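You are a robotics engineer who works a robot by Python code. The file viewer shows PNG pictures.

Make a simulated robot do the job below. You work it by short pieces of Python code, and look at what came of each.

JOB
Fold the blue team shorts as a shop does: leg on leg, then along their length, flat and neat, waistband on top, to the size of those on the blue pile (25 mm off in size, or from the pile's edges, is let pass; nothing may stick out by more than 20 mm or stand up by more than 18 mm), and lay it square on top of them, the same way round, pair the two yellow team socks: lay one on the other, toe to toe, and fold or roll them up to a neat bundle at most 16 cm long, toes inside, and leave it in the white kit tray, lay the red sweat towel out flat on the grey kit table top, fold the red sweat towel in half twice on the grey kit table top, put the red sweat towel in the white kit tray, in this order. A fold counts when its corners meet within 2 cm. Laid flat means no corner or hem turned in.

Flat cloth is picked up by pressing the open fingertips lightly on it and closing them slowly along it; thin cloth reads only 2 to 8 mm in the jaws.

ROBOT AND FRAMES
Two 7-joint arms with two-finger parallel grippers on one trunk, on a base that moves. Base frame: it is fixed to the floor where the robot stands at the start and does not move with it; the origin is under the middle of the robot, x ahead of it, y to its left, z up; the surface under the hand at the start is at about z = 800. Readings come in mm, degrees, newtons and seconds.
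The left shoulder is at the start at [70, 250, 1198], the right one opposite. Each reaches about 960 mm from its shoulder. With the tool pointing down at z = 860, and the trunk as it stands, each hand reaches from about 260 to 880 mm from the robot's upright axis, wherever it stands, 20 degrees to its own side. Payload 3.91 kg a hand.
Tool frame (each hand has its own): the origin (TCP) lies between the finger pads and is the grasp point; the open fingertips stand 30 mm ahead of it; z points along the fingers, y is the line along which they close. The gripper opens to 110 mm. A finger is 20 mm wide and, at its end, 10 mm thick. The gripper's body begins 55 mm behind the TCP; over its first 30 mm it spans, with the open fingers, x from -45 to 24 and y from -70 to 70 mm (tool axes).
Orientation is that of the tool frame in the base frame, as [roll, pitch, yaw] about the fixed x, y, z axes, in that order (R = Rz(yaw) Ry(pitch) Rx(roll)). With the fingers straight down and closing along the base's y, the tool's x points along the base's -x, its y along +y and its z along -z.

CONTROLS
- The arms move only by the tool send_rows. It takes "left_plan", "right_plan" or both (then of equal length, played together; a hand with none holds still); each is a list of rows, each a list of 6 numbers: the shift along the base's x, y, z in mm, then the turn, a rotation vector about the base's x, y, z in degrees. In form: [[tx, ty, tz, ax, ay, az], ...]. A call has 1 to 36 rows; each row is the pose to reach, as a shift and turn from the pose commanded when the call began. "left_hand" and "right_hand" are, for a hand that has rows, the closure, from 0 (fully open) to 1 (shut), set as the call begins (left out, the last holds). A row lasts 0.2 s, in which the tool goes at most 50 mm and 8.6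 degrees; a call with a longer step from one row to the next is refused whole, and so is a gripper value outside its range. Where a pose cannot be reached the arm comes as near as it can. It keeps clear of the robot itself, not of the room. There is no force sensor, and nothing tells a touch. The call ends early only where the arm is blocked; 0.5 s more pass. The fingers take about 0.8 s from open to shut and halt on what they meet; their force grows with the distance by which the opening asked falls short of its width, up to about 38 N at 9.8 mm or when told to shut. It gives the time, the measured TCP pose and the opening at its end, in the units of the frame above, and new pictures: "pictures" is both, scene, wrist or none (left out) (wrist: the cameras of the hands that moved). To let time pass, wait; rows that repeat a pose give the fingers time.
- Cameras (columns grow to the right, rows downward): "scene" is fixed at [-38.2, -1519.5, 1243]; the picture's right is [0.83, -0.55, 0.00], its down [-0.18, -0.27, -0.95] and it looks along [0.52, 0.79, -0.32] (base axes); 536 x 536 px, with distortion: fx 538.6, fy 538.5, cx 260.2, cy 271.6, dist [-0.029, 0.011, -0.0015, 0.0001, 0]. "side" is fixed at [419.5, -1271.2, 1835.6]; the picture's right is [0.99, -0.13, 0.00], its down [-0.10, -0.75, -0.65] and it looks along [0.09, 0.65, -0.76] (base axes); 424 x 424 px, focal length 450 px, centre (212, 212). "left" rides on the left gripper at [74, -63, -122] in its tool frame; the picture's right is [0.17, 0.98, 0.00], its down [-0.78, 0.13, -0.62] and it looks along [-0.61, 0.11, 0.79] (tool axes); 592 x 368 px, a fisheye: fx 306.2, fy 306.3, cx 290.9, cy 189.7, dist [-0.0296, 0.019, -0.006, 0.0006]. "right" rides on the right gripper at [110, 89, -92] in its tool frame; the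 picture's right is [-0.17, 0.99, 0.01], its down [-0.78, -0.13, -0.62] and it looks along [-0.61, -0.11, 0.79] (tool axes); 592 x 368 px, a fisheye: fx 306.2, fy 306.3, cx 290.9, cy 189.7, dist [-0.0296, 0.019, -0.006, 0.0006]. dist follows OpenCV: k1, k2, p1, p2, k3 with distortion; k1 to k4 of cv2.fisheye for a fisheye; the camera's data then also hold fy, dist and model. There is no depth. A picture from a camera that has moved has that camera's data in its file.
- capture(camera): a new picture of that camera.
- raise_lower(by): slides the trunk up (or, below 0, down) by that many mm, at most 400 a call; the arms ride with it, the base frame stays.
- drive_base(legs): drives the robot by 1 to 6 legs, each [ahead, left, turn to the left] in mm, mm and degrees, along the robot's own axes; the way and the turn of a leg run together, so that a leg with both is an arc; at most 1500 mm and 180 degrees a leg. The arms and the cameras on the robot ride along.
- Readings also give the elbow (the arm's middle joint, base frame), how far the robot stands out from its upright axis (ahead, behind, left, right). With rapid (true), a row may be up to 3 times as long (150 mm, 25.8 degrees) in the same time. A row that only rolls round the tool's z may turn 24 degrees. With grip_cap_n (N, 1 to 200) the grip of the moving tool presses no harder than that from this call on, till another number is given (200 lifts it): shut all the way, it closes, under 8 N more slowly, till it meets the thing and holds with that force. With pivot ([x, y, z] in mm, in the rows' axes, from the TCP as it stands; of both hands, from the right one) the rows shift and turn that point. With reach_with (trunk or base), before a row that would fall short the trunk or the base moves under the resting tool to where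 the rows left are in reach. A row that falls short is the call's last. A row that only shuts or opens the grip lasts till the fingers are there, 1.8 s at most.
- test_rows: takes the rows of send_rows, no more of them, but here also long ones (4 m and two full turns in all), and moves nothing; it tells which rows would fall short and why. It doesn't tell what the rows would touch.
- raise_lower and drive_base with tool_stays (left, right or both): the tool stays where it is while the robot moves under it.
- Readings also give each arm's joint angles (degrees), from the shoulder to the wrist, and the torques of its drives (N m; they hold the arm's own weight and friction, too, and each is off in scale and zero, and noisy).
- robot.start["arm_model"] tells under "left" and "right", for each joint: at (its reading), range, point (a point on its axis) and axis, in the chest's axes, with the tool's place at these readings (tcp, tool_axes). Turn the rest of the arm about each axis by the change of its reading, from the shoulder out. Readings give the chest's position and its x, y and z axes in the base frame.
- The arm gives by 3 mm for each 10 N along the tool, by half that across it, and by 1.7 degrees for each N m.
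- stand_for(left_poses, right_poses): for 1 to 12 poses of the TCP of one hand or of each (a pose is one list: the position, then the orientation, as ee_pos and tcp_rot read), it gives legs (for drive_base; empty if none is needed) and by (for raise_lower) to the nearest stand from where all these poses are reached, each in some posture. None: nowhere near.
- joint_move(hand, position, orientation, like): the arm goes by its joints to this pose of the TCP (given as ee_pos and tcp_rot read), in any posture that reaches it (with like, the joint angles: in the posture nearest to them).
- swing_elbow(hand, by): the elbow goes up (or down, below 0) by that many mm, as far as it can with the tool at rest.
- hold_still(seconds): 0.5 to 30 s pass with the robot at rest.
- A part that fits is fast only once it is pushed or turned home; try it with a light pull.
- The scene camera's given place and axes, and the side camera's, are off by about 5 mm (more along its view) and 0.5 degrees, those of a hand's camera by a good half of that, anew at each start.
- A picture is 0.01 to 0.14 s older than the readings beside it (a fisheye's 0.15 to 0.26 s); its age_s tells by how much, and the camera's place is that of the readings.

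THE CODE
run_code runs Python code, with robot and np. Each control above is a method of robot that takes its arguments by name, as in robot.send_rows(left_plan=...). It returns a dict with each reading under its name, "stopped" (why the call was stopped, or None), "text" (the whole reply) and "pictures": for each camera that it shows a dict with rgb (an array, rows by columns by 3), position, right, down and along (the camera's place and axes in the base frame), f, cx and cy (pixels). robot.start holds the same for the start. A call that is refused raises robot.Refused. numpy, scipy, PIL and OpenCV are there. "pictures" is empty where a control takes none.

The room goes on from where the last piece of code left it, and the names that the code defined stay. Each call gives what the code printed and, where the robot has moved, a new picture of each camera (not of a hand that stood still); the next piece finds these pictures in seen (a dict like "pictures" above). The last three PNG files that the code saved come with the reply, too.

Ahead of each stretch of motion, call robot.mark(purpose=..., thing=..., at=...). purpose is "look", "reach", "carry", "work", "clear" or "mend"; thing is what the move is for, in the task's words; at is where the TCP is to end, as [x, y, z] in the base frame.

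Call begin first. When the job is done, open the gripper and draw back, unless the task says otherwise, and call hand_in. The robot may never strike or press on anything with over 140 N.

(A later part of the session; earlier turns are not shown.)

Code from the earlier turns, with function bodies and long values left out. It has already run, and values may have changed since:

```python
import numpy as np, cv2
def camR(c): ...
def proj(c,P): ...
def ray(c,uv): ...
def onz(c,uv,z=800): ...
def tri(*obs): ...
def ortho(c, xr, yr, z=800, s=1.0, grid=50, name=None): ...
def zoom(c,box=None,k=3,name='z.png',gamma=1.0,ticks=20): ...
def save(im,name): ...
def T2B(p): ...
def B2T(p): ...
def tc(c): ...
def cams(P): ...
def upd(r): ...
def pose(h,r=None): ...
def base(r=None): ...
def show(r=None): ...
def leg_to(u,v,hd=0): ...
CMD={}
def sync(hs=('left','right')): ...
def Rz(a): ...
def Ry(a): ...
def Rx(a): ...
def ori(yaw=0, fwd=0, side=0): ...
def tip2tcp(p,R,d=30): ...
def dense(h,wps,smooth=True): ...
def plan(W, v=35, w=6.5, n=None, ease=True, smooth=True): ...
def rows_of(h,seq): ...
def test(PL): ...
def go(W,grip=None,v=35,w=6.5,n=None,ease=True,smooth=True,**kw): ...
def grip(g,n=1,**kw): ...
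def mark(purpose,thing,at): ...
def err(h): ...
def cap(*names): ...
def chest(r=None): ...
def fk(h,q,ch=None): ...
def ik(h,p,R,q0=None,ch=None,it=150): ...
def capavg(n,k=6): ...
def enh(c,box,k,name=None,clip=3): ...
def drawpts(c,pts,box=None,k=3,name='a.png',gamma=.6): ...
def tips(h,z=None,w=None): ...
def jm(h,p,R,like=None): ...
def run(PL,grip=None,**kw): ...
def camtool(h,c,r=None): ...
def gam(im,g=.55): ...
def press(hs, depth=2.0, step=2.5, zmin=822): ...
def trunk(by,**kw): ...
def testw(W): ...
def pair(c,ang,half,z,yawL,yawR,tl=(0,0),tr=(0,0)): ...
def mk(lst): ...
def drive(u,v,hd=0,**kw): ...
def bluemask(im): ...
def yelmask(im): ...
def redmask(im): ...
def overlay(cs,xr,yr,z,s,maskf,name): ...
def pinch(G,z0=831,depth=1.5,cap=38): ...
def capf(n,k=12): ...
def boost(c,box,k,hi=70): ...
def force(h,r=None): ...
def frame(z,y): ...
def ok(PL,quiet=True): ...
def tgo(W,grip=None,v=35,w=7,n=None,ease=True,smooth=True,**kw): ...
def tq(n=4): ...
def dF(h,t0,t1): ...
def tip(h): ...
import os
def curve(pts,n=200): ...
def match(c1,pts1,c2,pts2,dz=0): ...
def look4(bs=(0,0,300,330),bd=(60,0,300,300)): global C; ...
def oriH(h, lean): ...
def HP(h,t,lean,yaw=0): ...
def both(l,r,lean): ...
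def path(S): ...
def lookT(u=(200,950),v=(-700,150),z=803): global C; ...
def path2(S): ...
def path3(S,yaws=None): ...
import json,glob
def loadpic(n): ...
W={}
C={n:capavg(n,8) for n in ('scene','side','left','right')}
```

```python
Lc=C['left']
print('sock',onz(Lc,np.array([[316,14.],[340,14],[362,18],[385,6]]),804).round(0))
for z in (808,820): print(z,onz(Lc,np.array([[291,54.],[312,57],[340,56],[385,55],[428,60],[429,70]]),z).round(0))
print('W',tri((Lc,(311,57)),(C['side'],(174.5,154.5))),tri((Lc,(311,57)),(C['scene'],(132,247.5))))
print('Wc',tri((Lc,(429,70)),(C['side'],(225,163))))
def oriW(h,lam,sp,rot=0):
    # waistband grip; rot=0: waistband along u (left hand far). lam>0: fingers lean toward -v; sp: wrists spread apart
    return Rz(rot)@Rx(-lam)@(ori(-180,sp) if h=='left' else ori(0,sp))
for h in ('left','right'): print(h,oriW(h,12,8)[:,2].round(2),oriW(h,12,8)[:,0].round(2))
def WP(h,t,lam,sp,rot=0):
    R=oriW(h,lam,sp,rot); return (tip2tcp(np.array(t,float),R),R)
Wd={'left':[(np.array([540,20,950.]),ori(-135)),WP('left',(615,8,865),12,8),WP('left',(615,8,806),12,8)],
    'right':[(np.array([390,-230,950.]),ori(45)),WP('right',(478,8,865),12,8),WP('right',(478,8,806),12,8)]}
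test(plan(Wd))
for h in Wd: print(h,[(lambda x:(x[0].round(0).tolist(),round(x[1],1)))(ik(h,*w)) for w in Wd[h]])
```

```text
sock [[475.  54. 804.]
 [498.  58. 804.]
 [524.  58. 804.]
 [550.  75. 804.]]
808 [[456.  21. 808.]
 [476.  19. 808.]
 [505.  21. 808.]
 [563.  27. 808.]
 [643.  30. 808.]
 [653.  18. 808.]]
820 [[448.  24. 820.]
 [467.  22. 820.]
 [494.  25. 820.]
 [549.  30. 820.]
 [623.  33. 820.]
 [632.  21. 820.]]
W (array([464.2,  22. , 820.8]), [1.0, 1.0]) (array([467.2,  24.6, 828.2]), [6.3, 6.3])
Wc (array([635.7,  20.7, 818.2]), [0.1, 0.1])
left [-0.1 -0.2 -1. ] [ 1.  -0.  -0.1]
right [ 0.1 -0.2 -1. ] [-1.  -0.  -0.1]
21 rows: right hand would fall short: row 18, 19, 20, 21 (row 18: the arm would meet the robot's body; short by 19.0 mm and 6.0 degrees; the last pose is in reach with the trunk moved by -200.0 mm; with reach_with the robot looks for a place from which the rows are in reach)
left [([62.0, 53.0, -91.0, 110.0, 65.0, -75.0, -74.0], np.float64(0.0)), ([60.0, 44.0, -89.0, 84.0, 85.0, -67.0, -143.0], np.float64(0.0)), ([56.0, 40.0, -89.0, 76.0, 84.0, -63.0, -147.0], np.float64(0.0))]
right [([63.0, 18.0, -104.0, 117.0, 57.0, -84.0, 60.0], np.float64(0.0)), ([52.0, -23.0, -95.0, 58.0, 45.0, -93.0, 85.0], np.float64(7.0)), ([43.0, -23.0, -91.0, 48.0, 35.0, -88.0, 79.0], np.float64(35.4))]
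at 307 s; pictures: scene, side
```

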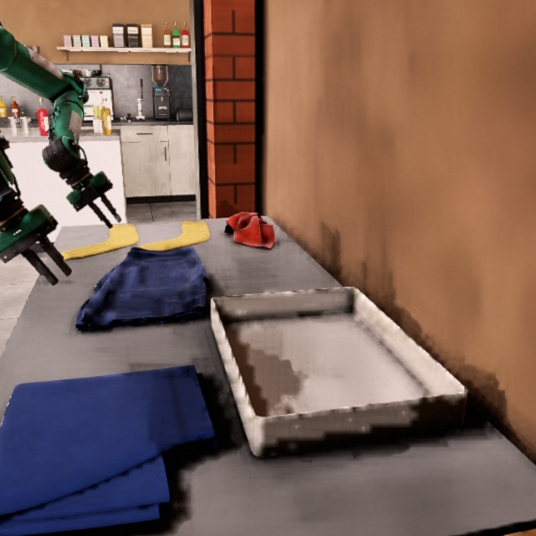

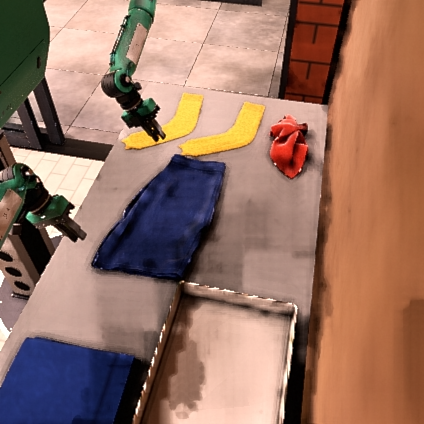

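```python
mark('reach','blue team shorts (waistband)',(545,8,836))
drive(35,-70); show()
Wd={'left':[(np.array([530,110,950.]),ori(-135)),WP('left',(613,12,862),12,8)],
    'right':[(np.array([390,-130,945.]),ori(45)),WP('right',(484,10,862),12,8)]}
Wf={h:Wd[h]+[WP(h,(613 if h=='left' else 484,8,806),12,8)] for h in Wd}
print(ok(plan(Wf)))
tgo(Wd,grip={'left':42,'right':42},w=8); show()
C={n:capavg(n,8) for n in ('scene','side','left','right')}
drawpts(C['left'],tips('left',805),(120,0,480,260),3,'a.png',0.45); drawpts(C['right'],tips('right',805),(120,0,480,260),3,'b.png',0.45)
```

```text
t 308.7 stopped None base [ 34.  -66.9   0. ] chest z 1368.9
  left p [396.3 175.  925.1] z [0.54, -0.0, -0.84] y [0.84, -0.01, 0.54] w 17.9 q [54.0, 58.0, -114.0, 134.0, 1.0, -73.0, 12.0] elb [287.0, 516.0, 1231.0]
  right p [ 309.2 -259.1  928.1] z [0.53, 0.0, -0.85] y [-0.85, -0.0, -0.53] w 20.3 q [42.0, 51.0, -114.0, 140.0, -10.0, -88.0, 15.0] elb [274.0, -616.0, 1167.0]
True
t 312.2 stopped None base [ 34.  -67.1   0. ] chest z 1368.8
  left p [616.6  16.5 891.3] z [-0.14, -0.21, -0.97] y [0.0, -0.98, 0.21] w 41.7 q [73.0, 24.0, -109.0, 79.0, 93.0, -56.0, -128.0] elb [462.0, 330.0, 1254.0]
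  right p [479.3  16.  890.7] z [0.14, -0.21, -0.97] y [-0.0, 0.98, -0.21] w 42.1 q [40.0, 1.0, -78.0, 88.0, 28.0, -105.0, 76.0] elb [362.0, -305.0, 1063.0]
at 312 s; pictures: scene, right, left, side, a.png, b.png
```

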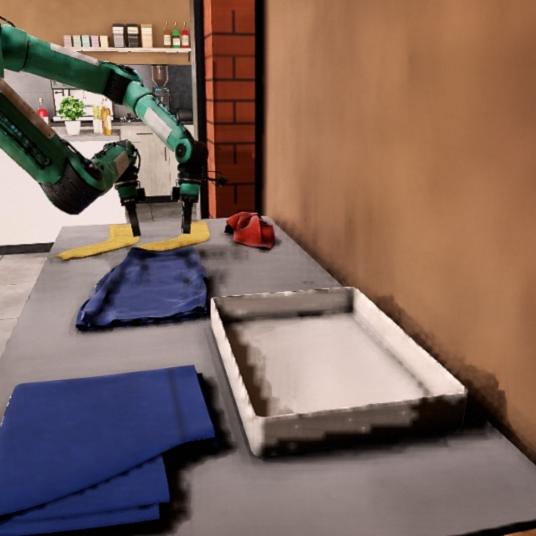

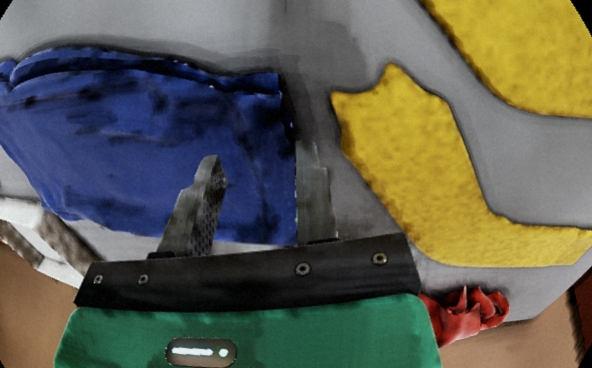

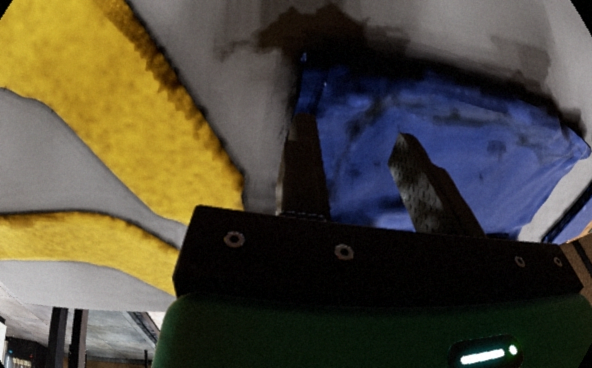

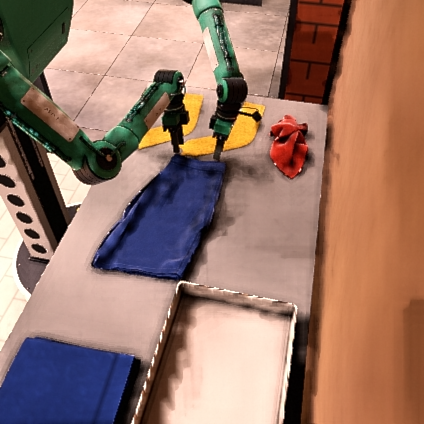

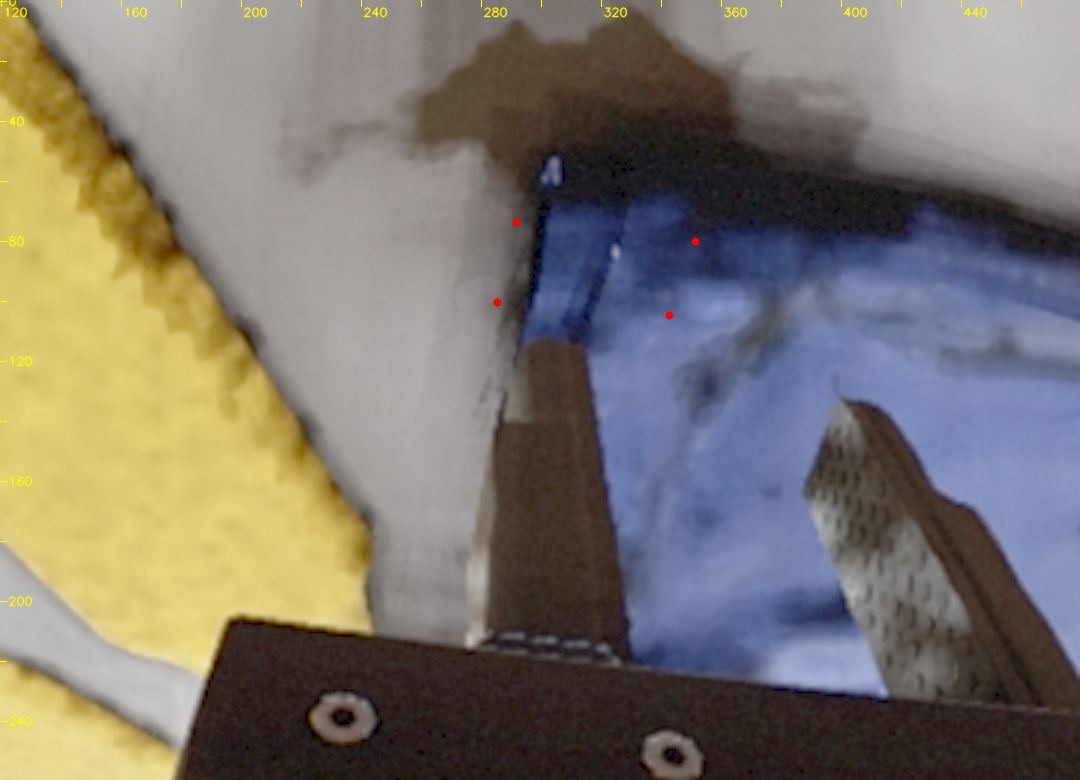

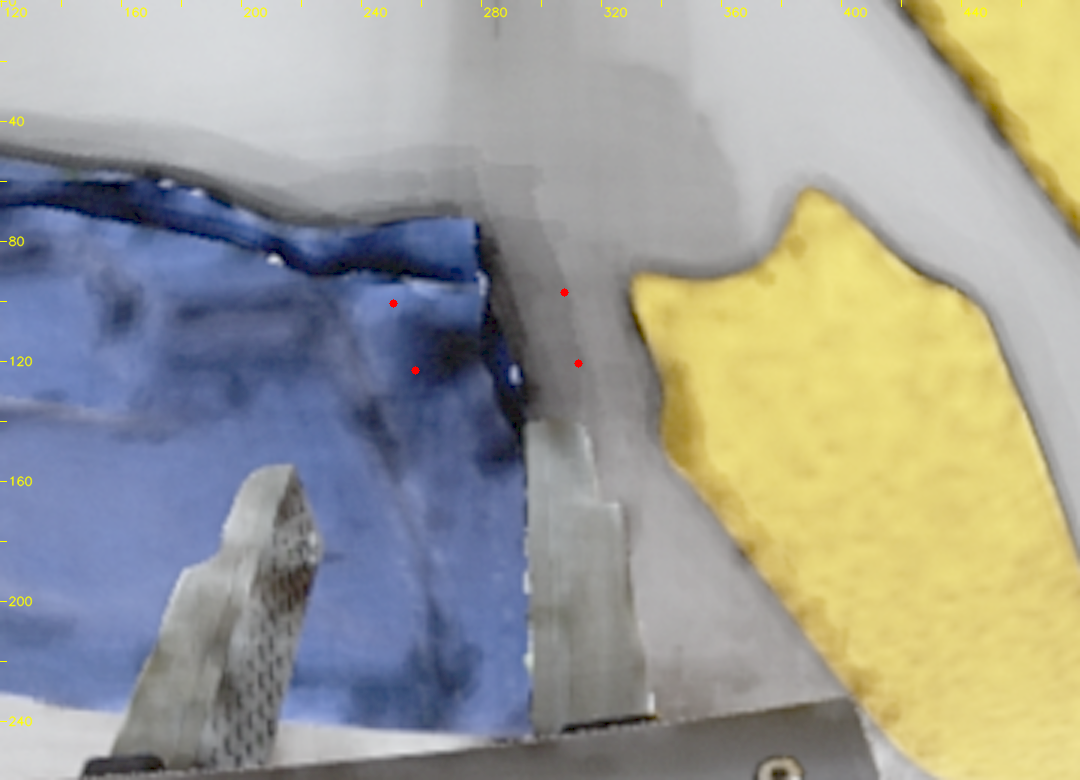

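```python
print(tri((Lc,(311,57)),(C['right'],(279,94))),tri((Lc,(291,54)),(C['right'],(278,73))))
tL=np.array([617,10,0.]); tR=np.array([480,5,0.])
def WW(z): return {'left':[WP('left',tL+[0,0,z],8,6)],'right':[WP('right',tR+[0,0,z],8,6)]}
A=WW(835); B=WW(816)
tgo({h:A[h]+B[h] for h in A},grip={'left':45,'right':43},v=22); e0={h:err(h) for h in A}; print(e0)
go(WW(806)); print({h:(err(h)-e0[h]).round(1) for h in A})
C={n:capavg(n,4) for n in ('left','right')}
save(np.hstack([zoom(C['left'],(200,20,450,220),3,None,0.45),zoom(C['right'],(150,20,400,220),3,None,0.45)]),'a.png')
```

```text
(array([445.9,  27.1, 847. ]), [2.7, 2.7]) (array([440.1,  24.7, 833. ]), [2.8, 2.8])
{'left': array([-0.6, -0.2, -0.1]), 'right': array([ 0.2, -0.9, -0. ])}
{'left': array([ 0.6, -0.5,  0.3]), 'right': array([-0.2, -0.6,  0.1])}
at 315 s; pictures: scene, right, left, side, a.png
```

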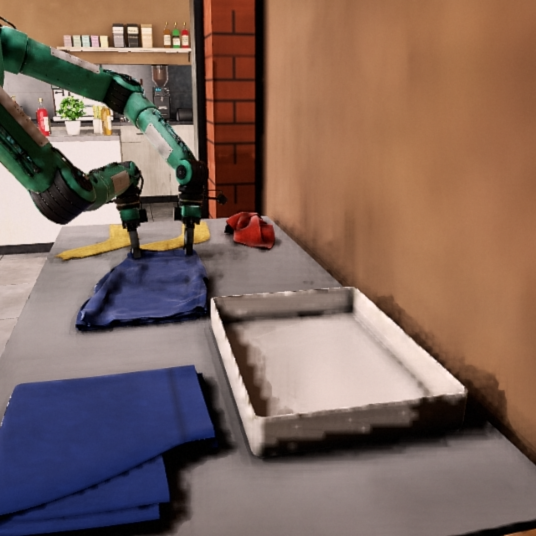

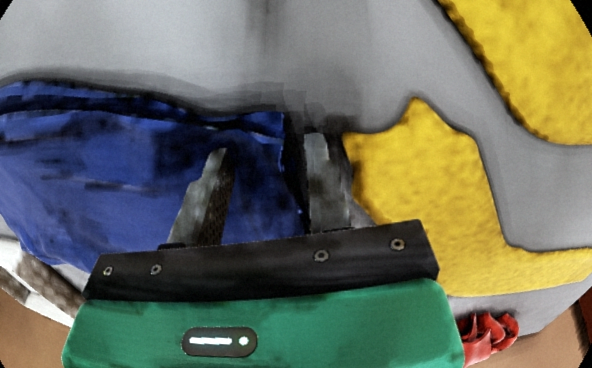

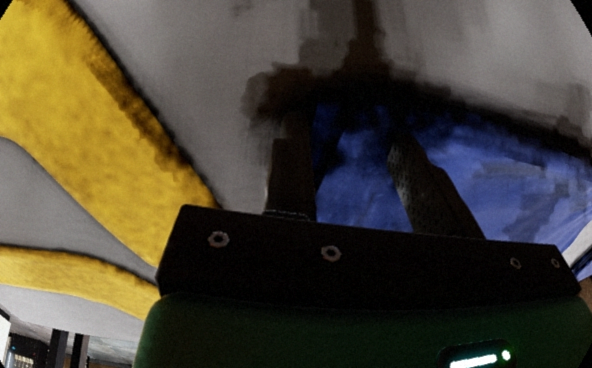

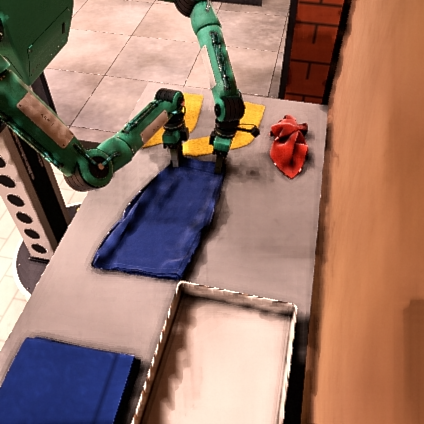

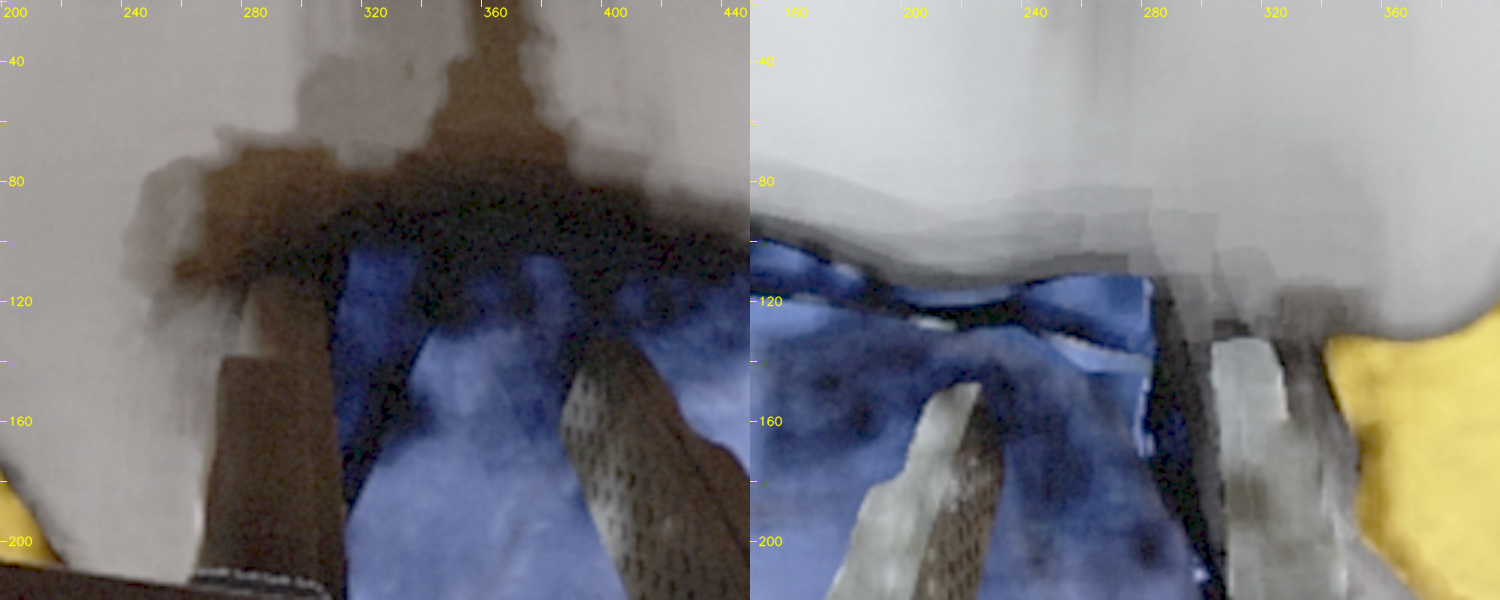

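```python
go(WW(803.5)); print({h:(err(h)-e0[h]).round(1) for h in A})
PL={h:[WW(z)[h][0] for z in (803.3,803,802.7,802.4,802.2,802.2)] for h in A}
r=run(PL,{'left':0,'right':0},grip_cap_n=30); print({h:(err(h)-e0[h]).round(1) for h in A}); show()
C={n:capavg(n,6) for n in ('scene','side','left','right')}
save(np.hstack([zoom(C['left'],(200,20,450,220),3,None,0.4),zoom(C['right'],(150,20,400,220),3,None,0.45)]),'a.png')
zoom(C['scene'],(60,190,240,340),5,'b.png',0.4)
```

```text
{'left': array([ 0.1, -1.6,  0.6]), 'right': array([-0.6,  0.4, -0. ])}
{'left': array([-0.6, -2.6,  3.8]), 'right': array([-0.1, -0.5,  1.8])}
t 318.5 stopped None base [ 33.9 -67.    0. ] chest z 1369.3
  left p [618.9  11.3 835.4] z [-0.11, -0.15, -0.98] y [-0.01, -0.99, 0.15] w 6.6 q [69.0, 19.0, -111.0, 71.0, 90.0, -54.0, -128.0] elb [464.0, 297.0, 1226.0]
  right p [476.9   7.7 833.5] z [0.11, -0.14, -0.98] y [0.0, 0.99, -0.14] w 10.5 q [36.0, 3.0, -78.0, 83.0, 27.0, -94.0, 74.0] elb [341.0, -320.0, 1046.0]
at 319 s; pictures: scene, right, left, side, a.png, b.png
```

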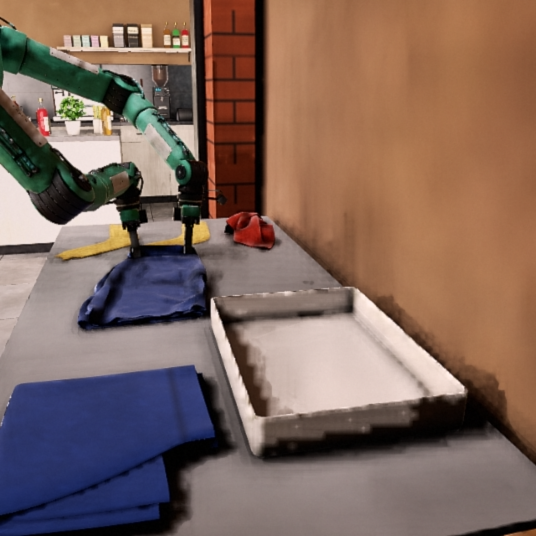

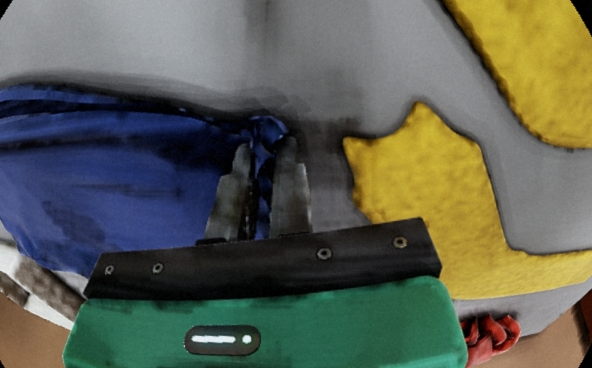

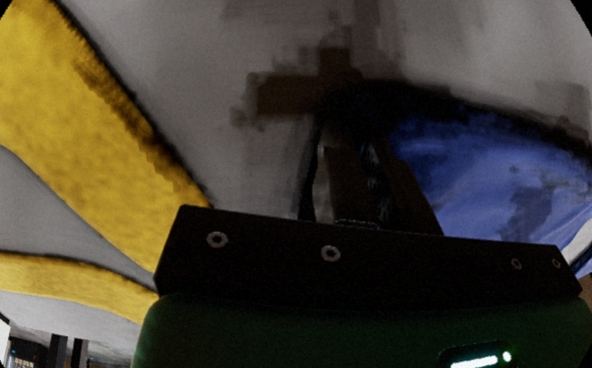

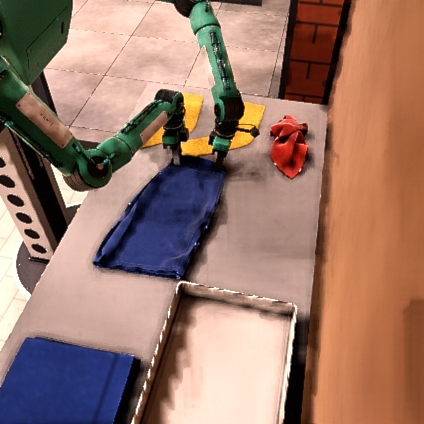

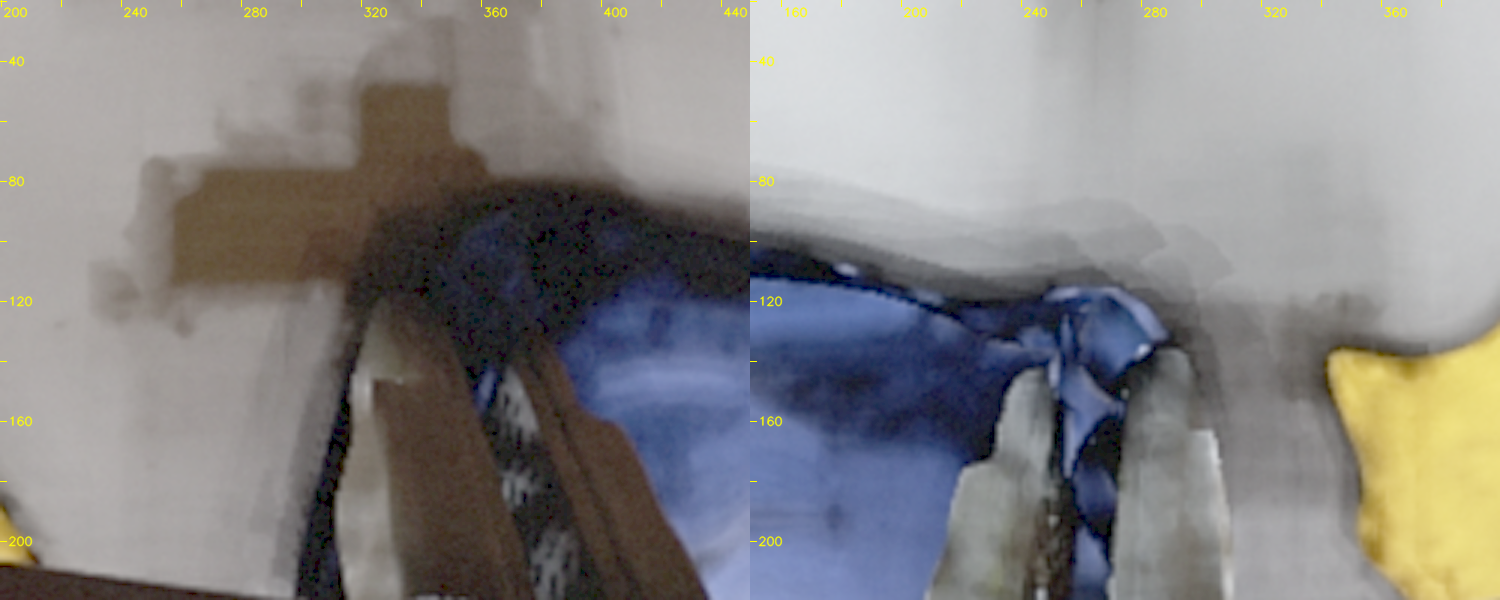

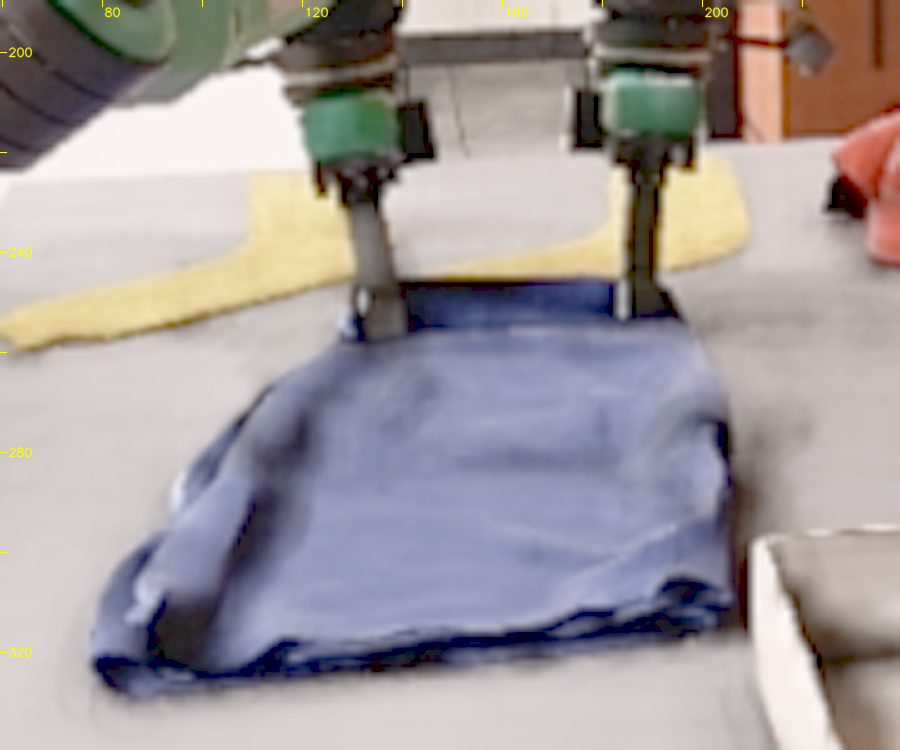

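```python
HB=137.1
def waist(c,rot,lam=0,sp=6,tilt=0,hb=None):
    hb=hb or HB; c=np.array(c,float); d=Rz(rot)@np.array([np.cos(np.radians(tilt)),0,-np.sin(np.radians(tilt))])
    out={}
    for h,s in (('left',1),('right',-1)):
        R=Rz(rot)@Ry(tilt)@oriW(h,lam,sp); out[h]=(tip2tcp(c+s*hb/2*d,R),R)
    return out
def wpath(L):
    ws=[waist(*a) for a in L]; return {h:[w[h] for w in ws] for h in ('left','right')}
L=[((548,-25,860),2,8),((545,-130,1020),3,2),((535,-200,1190),12,0),((525,-200,1290),50,0),((520,-190,1320),90,0)]
PL=plan(wpath(L),35,7); print(ok(PL))
mark('carry','blue team shorts',(520,-190,1350))
run(PL); show()
look4((0,0,300,330),(60,0,300,300))
```

```text
True
t 324.9 stopped None base [ 34.  -67.1   0. ] chest z 1368.7
  left p [ 520.  -119.2 1350.3] z [-0.0, -0.1, -0.99] y [1.0, -0.0, -0.0] w 5.5 q [120.0, 15.0, -98.0, 100.0, 119.0, -79.0, -8.0] elb [448.0, 265.0, 1564.0]
  right p [ 520.6 -262.8 1349.8] z [0.0, 0.11, -0.99] y [-1.0, 0.0, -0.0] w 10.5 q [97.0, 48.0, -70.0, 116.0, 107.0, -104.0, -19.0] elb [381.0, -602.0, 1409.0]
at 325 s; pictures: scene, right, left, side, a.png, b.png, c.png
```

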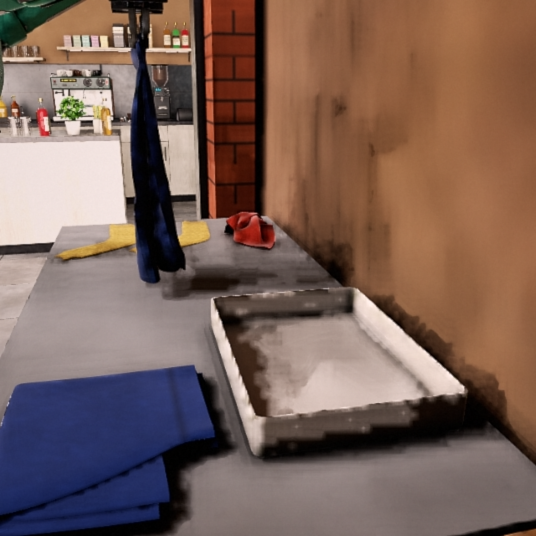

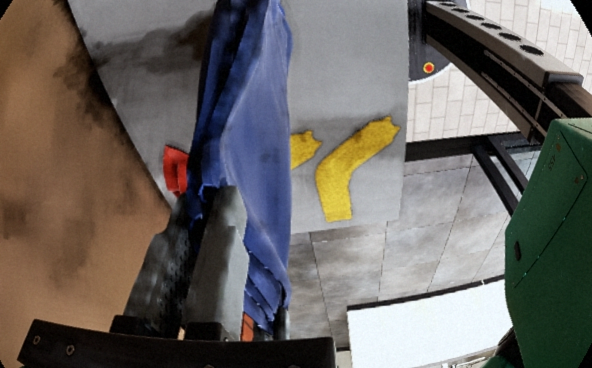

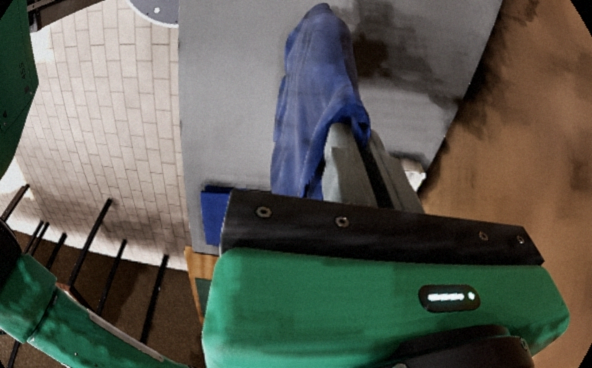

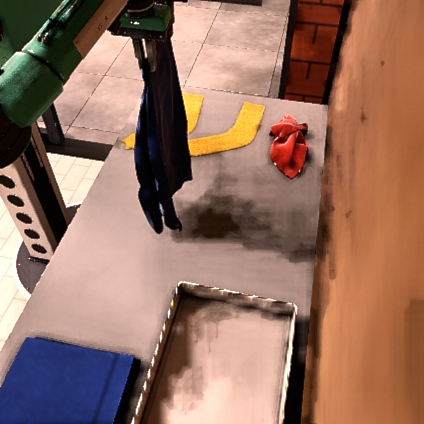

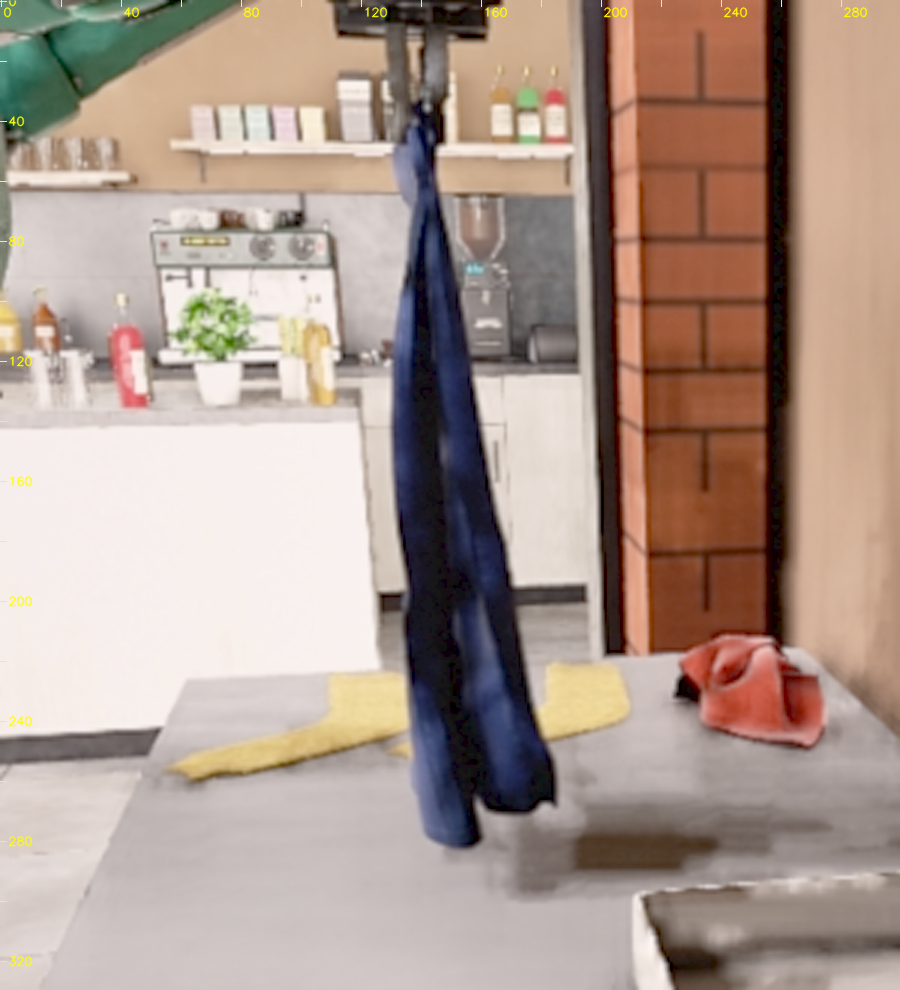

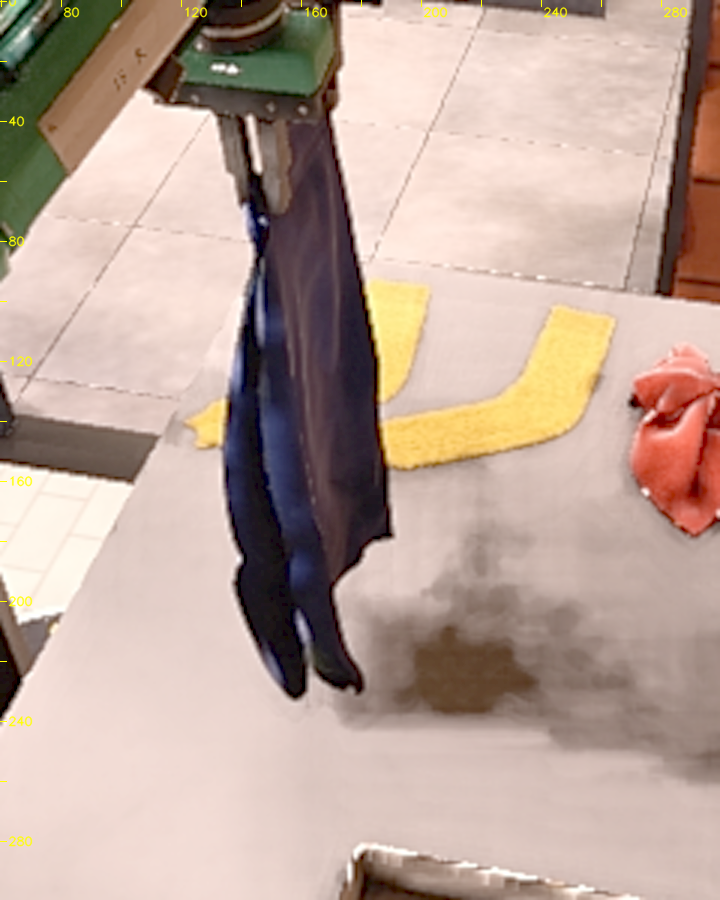

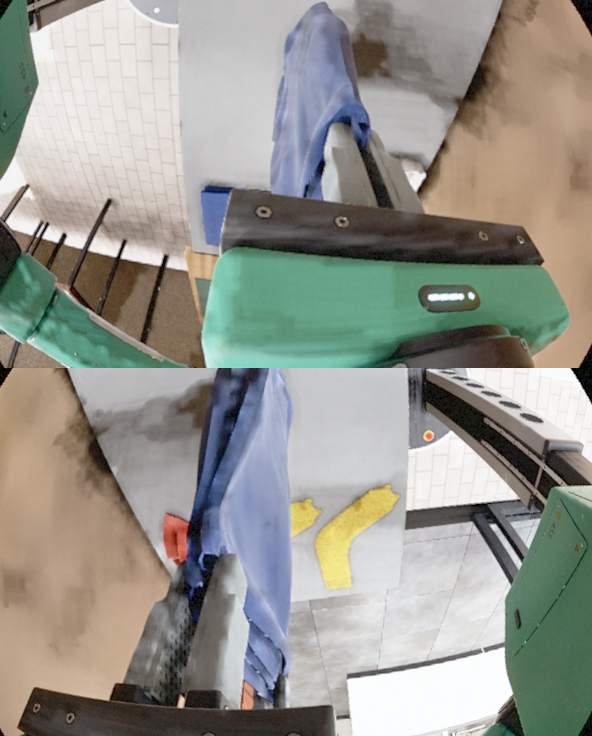

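```python
print('B',tri((C['scene'],(150,282)),(C['side'],(158,232))),'A',tri((C['scene'],(183,268)),(C['side'],(179,230))))
mark('carry','blue team shorts (to the blue pile)',(470,-770,1350))
drive(-25,-650); show()
look4((0,0,300,536),(0,100,300,424))
```

```text
B (array([ 512.4, -323.9,  848.8]), [4.1, 4.1]) A (array([ 580. , -328.6,  878.7]), [0.4, 0.4])
t 329.2 stopped None base [ -23.5 -627.2   -0.1] chest z 1368.4
  left p [ 460.  -680.4 1350.1] z [-0.0, -0.1, -0.99] y [1.0, -0.0, -0.0] w 5.5 q [120.0, 15.0, -98.0, 100.0, 119.0, -79.0, -8.0] elb [385.0, -296.0, 1564.0]
  right p [ 461.  -823.6 1350.1] z [0.0, 0.11, -0.99] y [-1.0, -0.0, -0.0] w 10.5 q [97.0, 48.0, -70.0, 116.0, 107.0, -104.0, -19.0] elb [325.0, -1162.0, 1409.0]
at 329 s; pictures: scene, right, left, side, a.png, b.png, c.png
```

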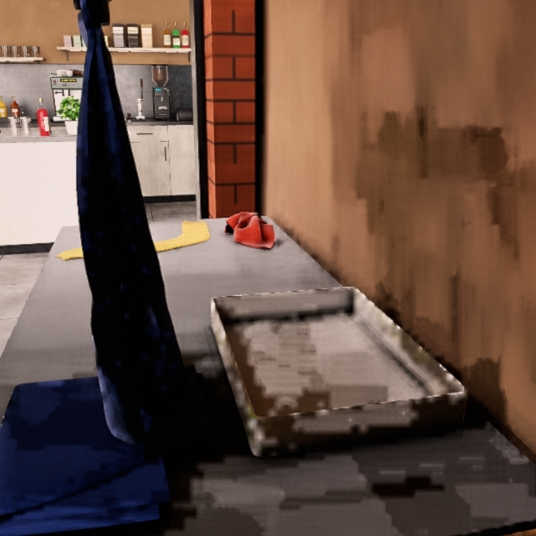

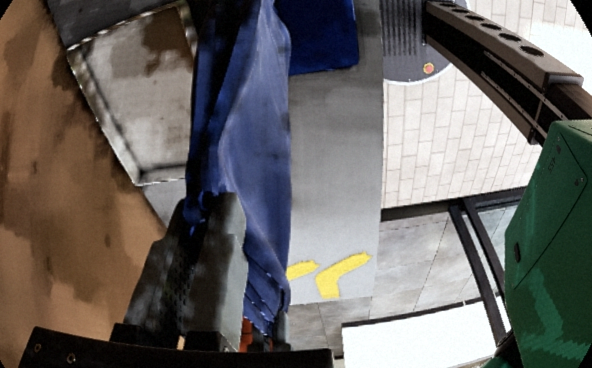

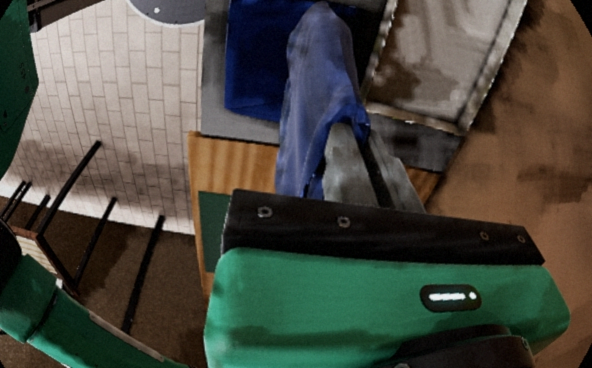

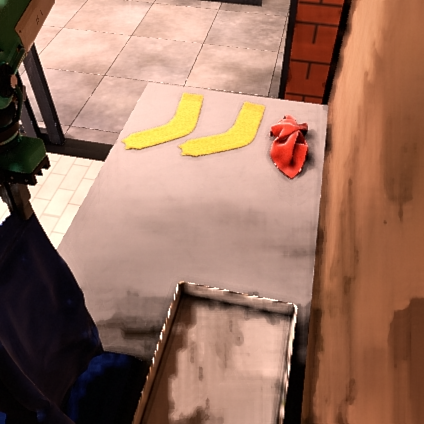

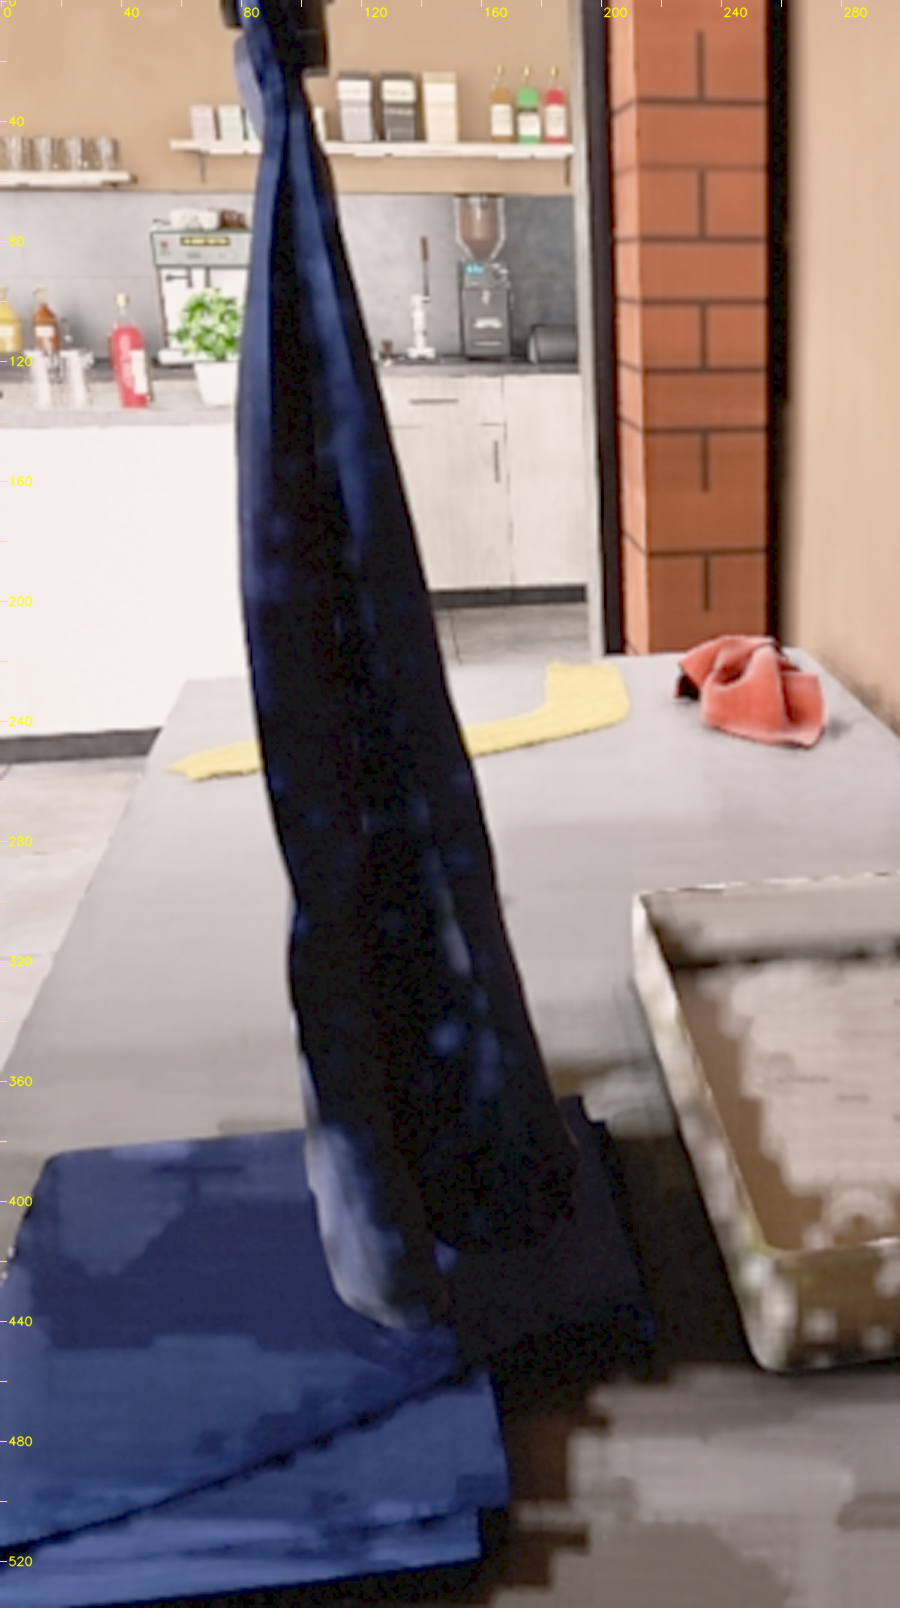

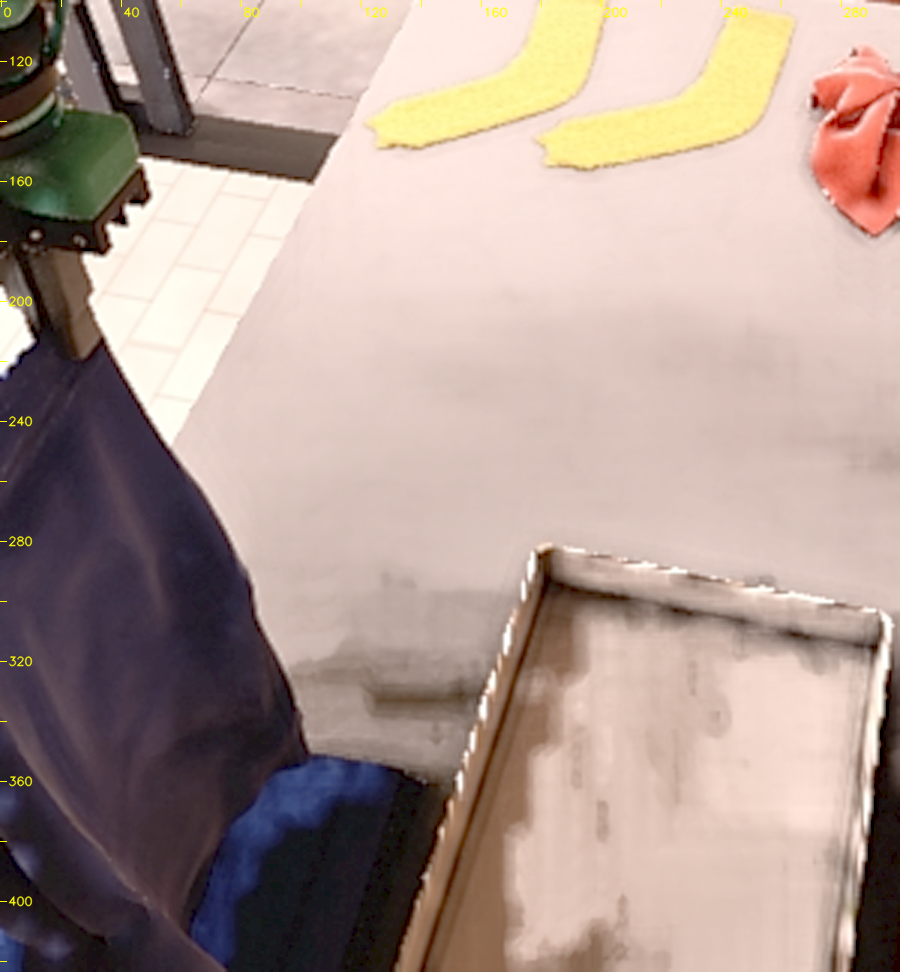

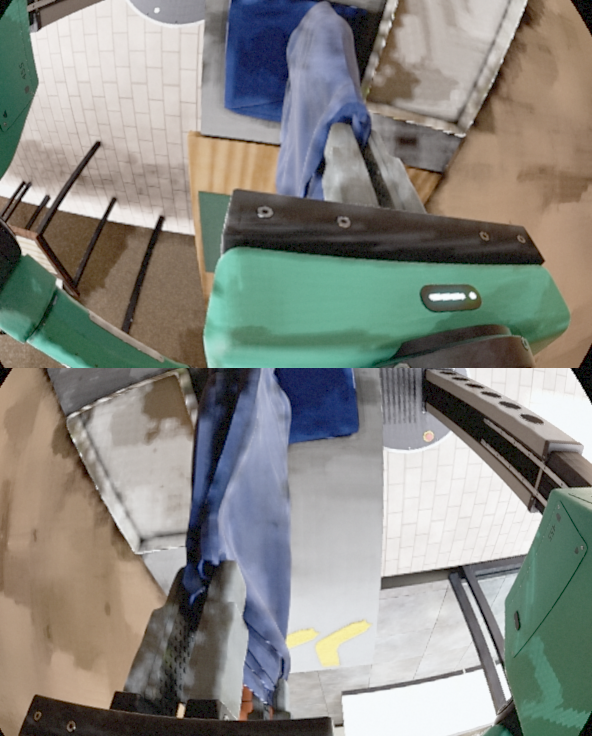

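```python
C={n:capavg(n,8) for n in ('scene','side','left','right')}
sf=sorted(glob.glob('pics/*_scene.json'),key=lambda s:int(os.path.basename(s).split('_')[0])); df=sorted(glob.glob('pics/*_side.json'),key=lambda s:int(os.path.basename(s).split('_')[0]))
def nearest(fl,n): return os.path.basename(min(fl,key=lambda s:abs(int(os.path.basename(s).split('_')[0])-n)))[:-5]
S0=loadpic(nearest(sf,1200)); D0=loadpic(nearest(df,1200))
zoom(S0,(0,350,240,536),4,'a.png',0.6); zoom(D0,(0,320,160,424),6,'b.png',0.6)
save(np.hstack([zoom(C['left'],(190,0,400,150),4,None,0.4),zoom(C['right'],(180,0,390,150),4,None,0.4)]),'c.png')
```

```text
at 331 s; pictures: a.png, b.png, c.png
```

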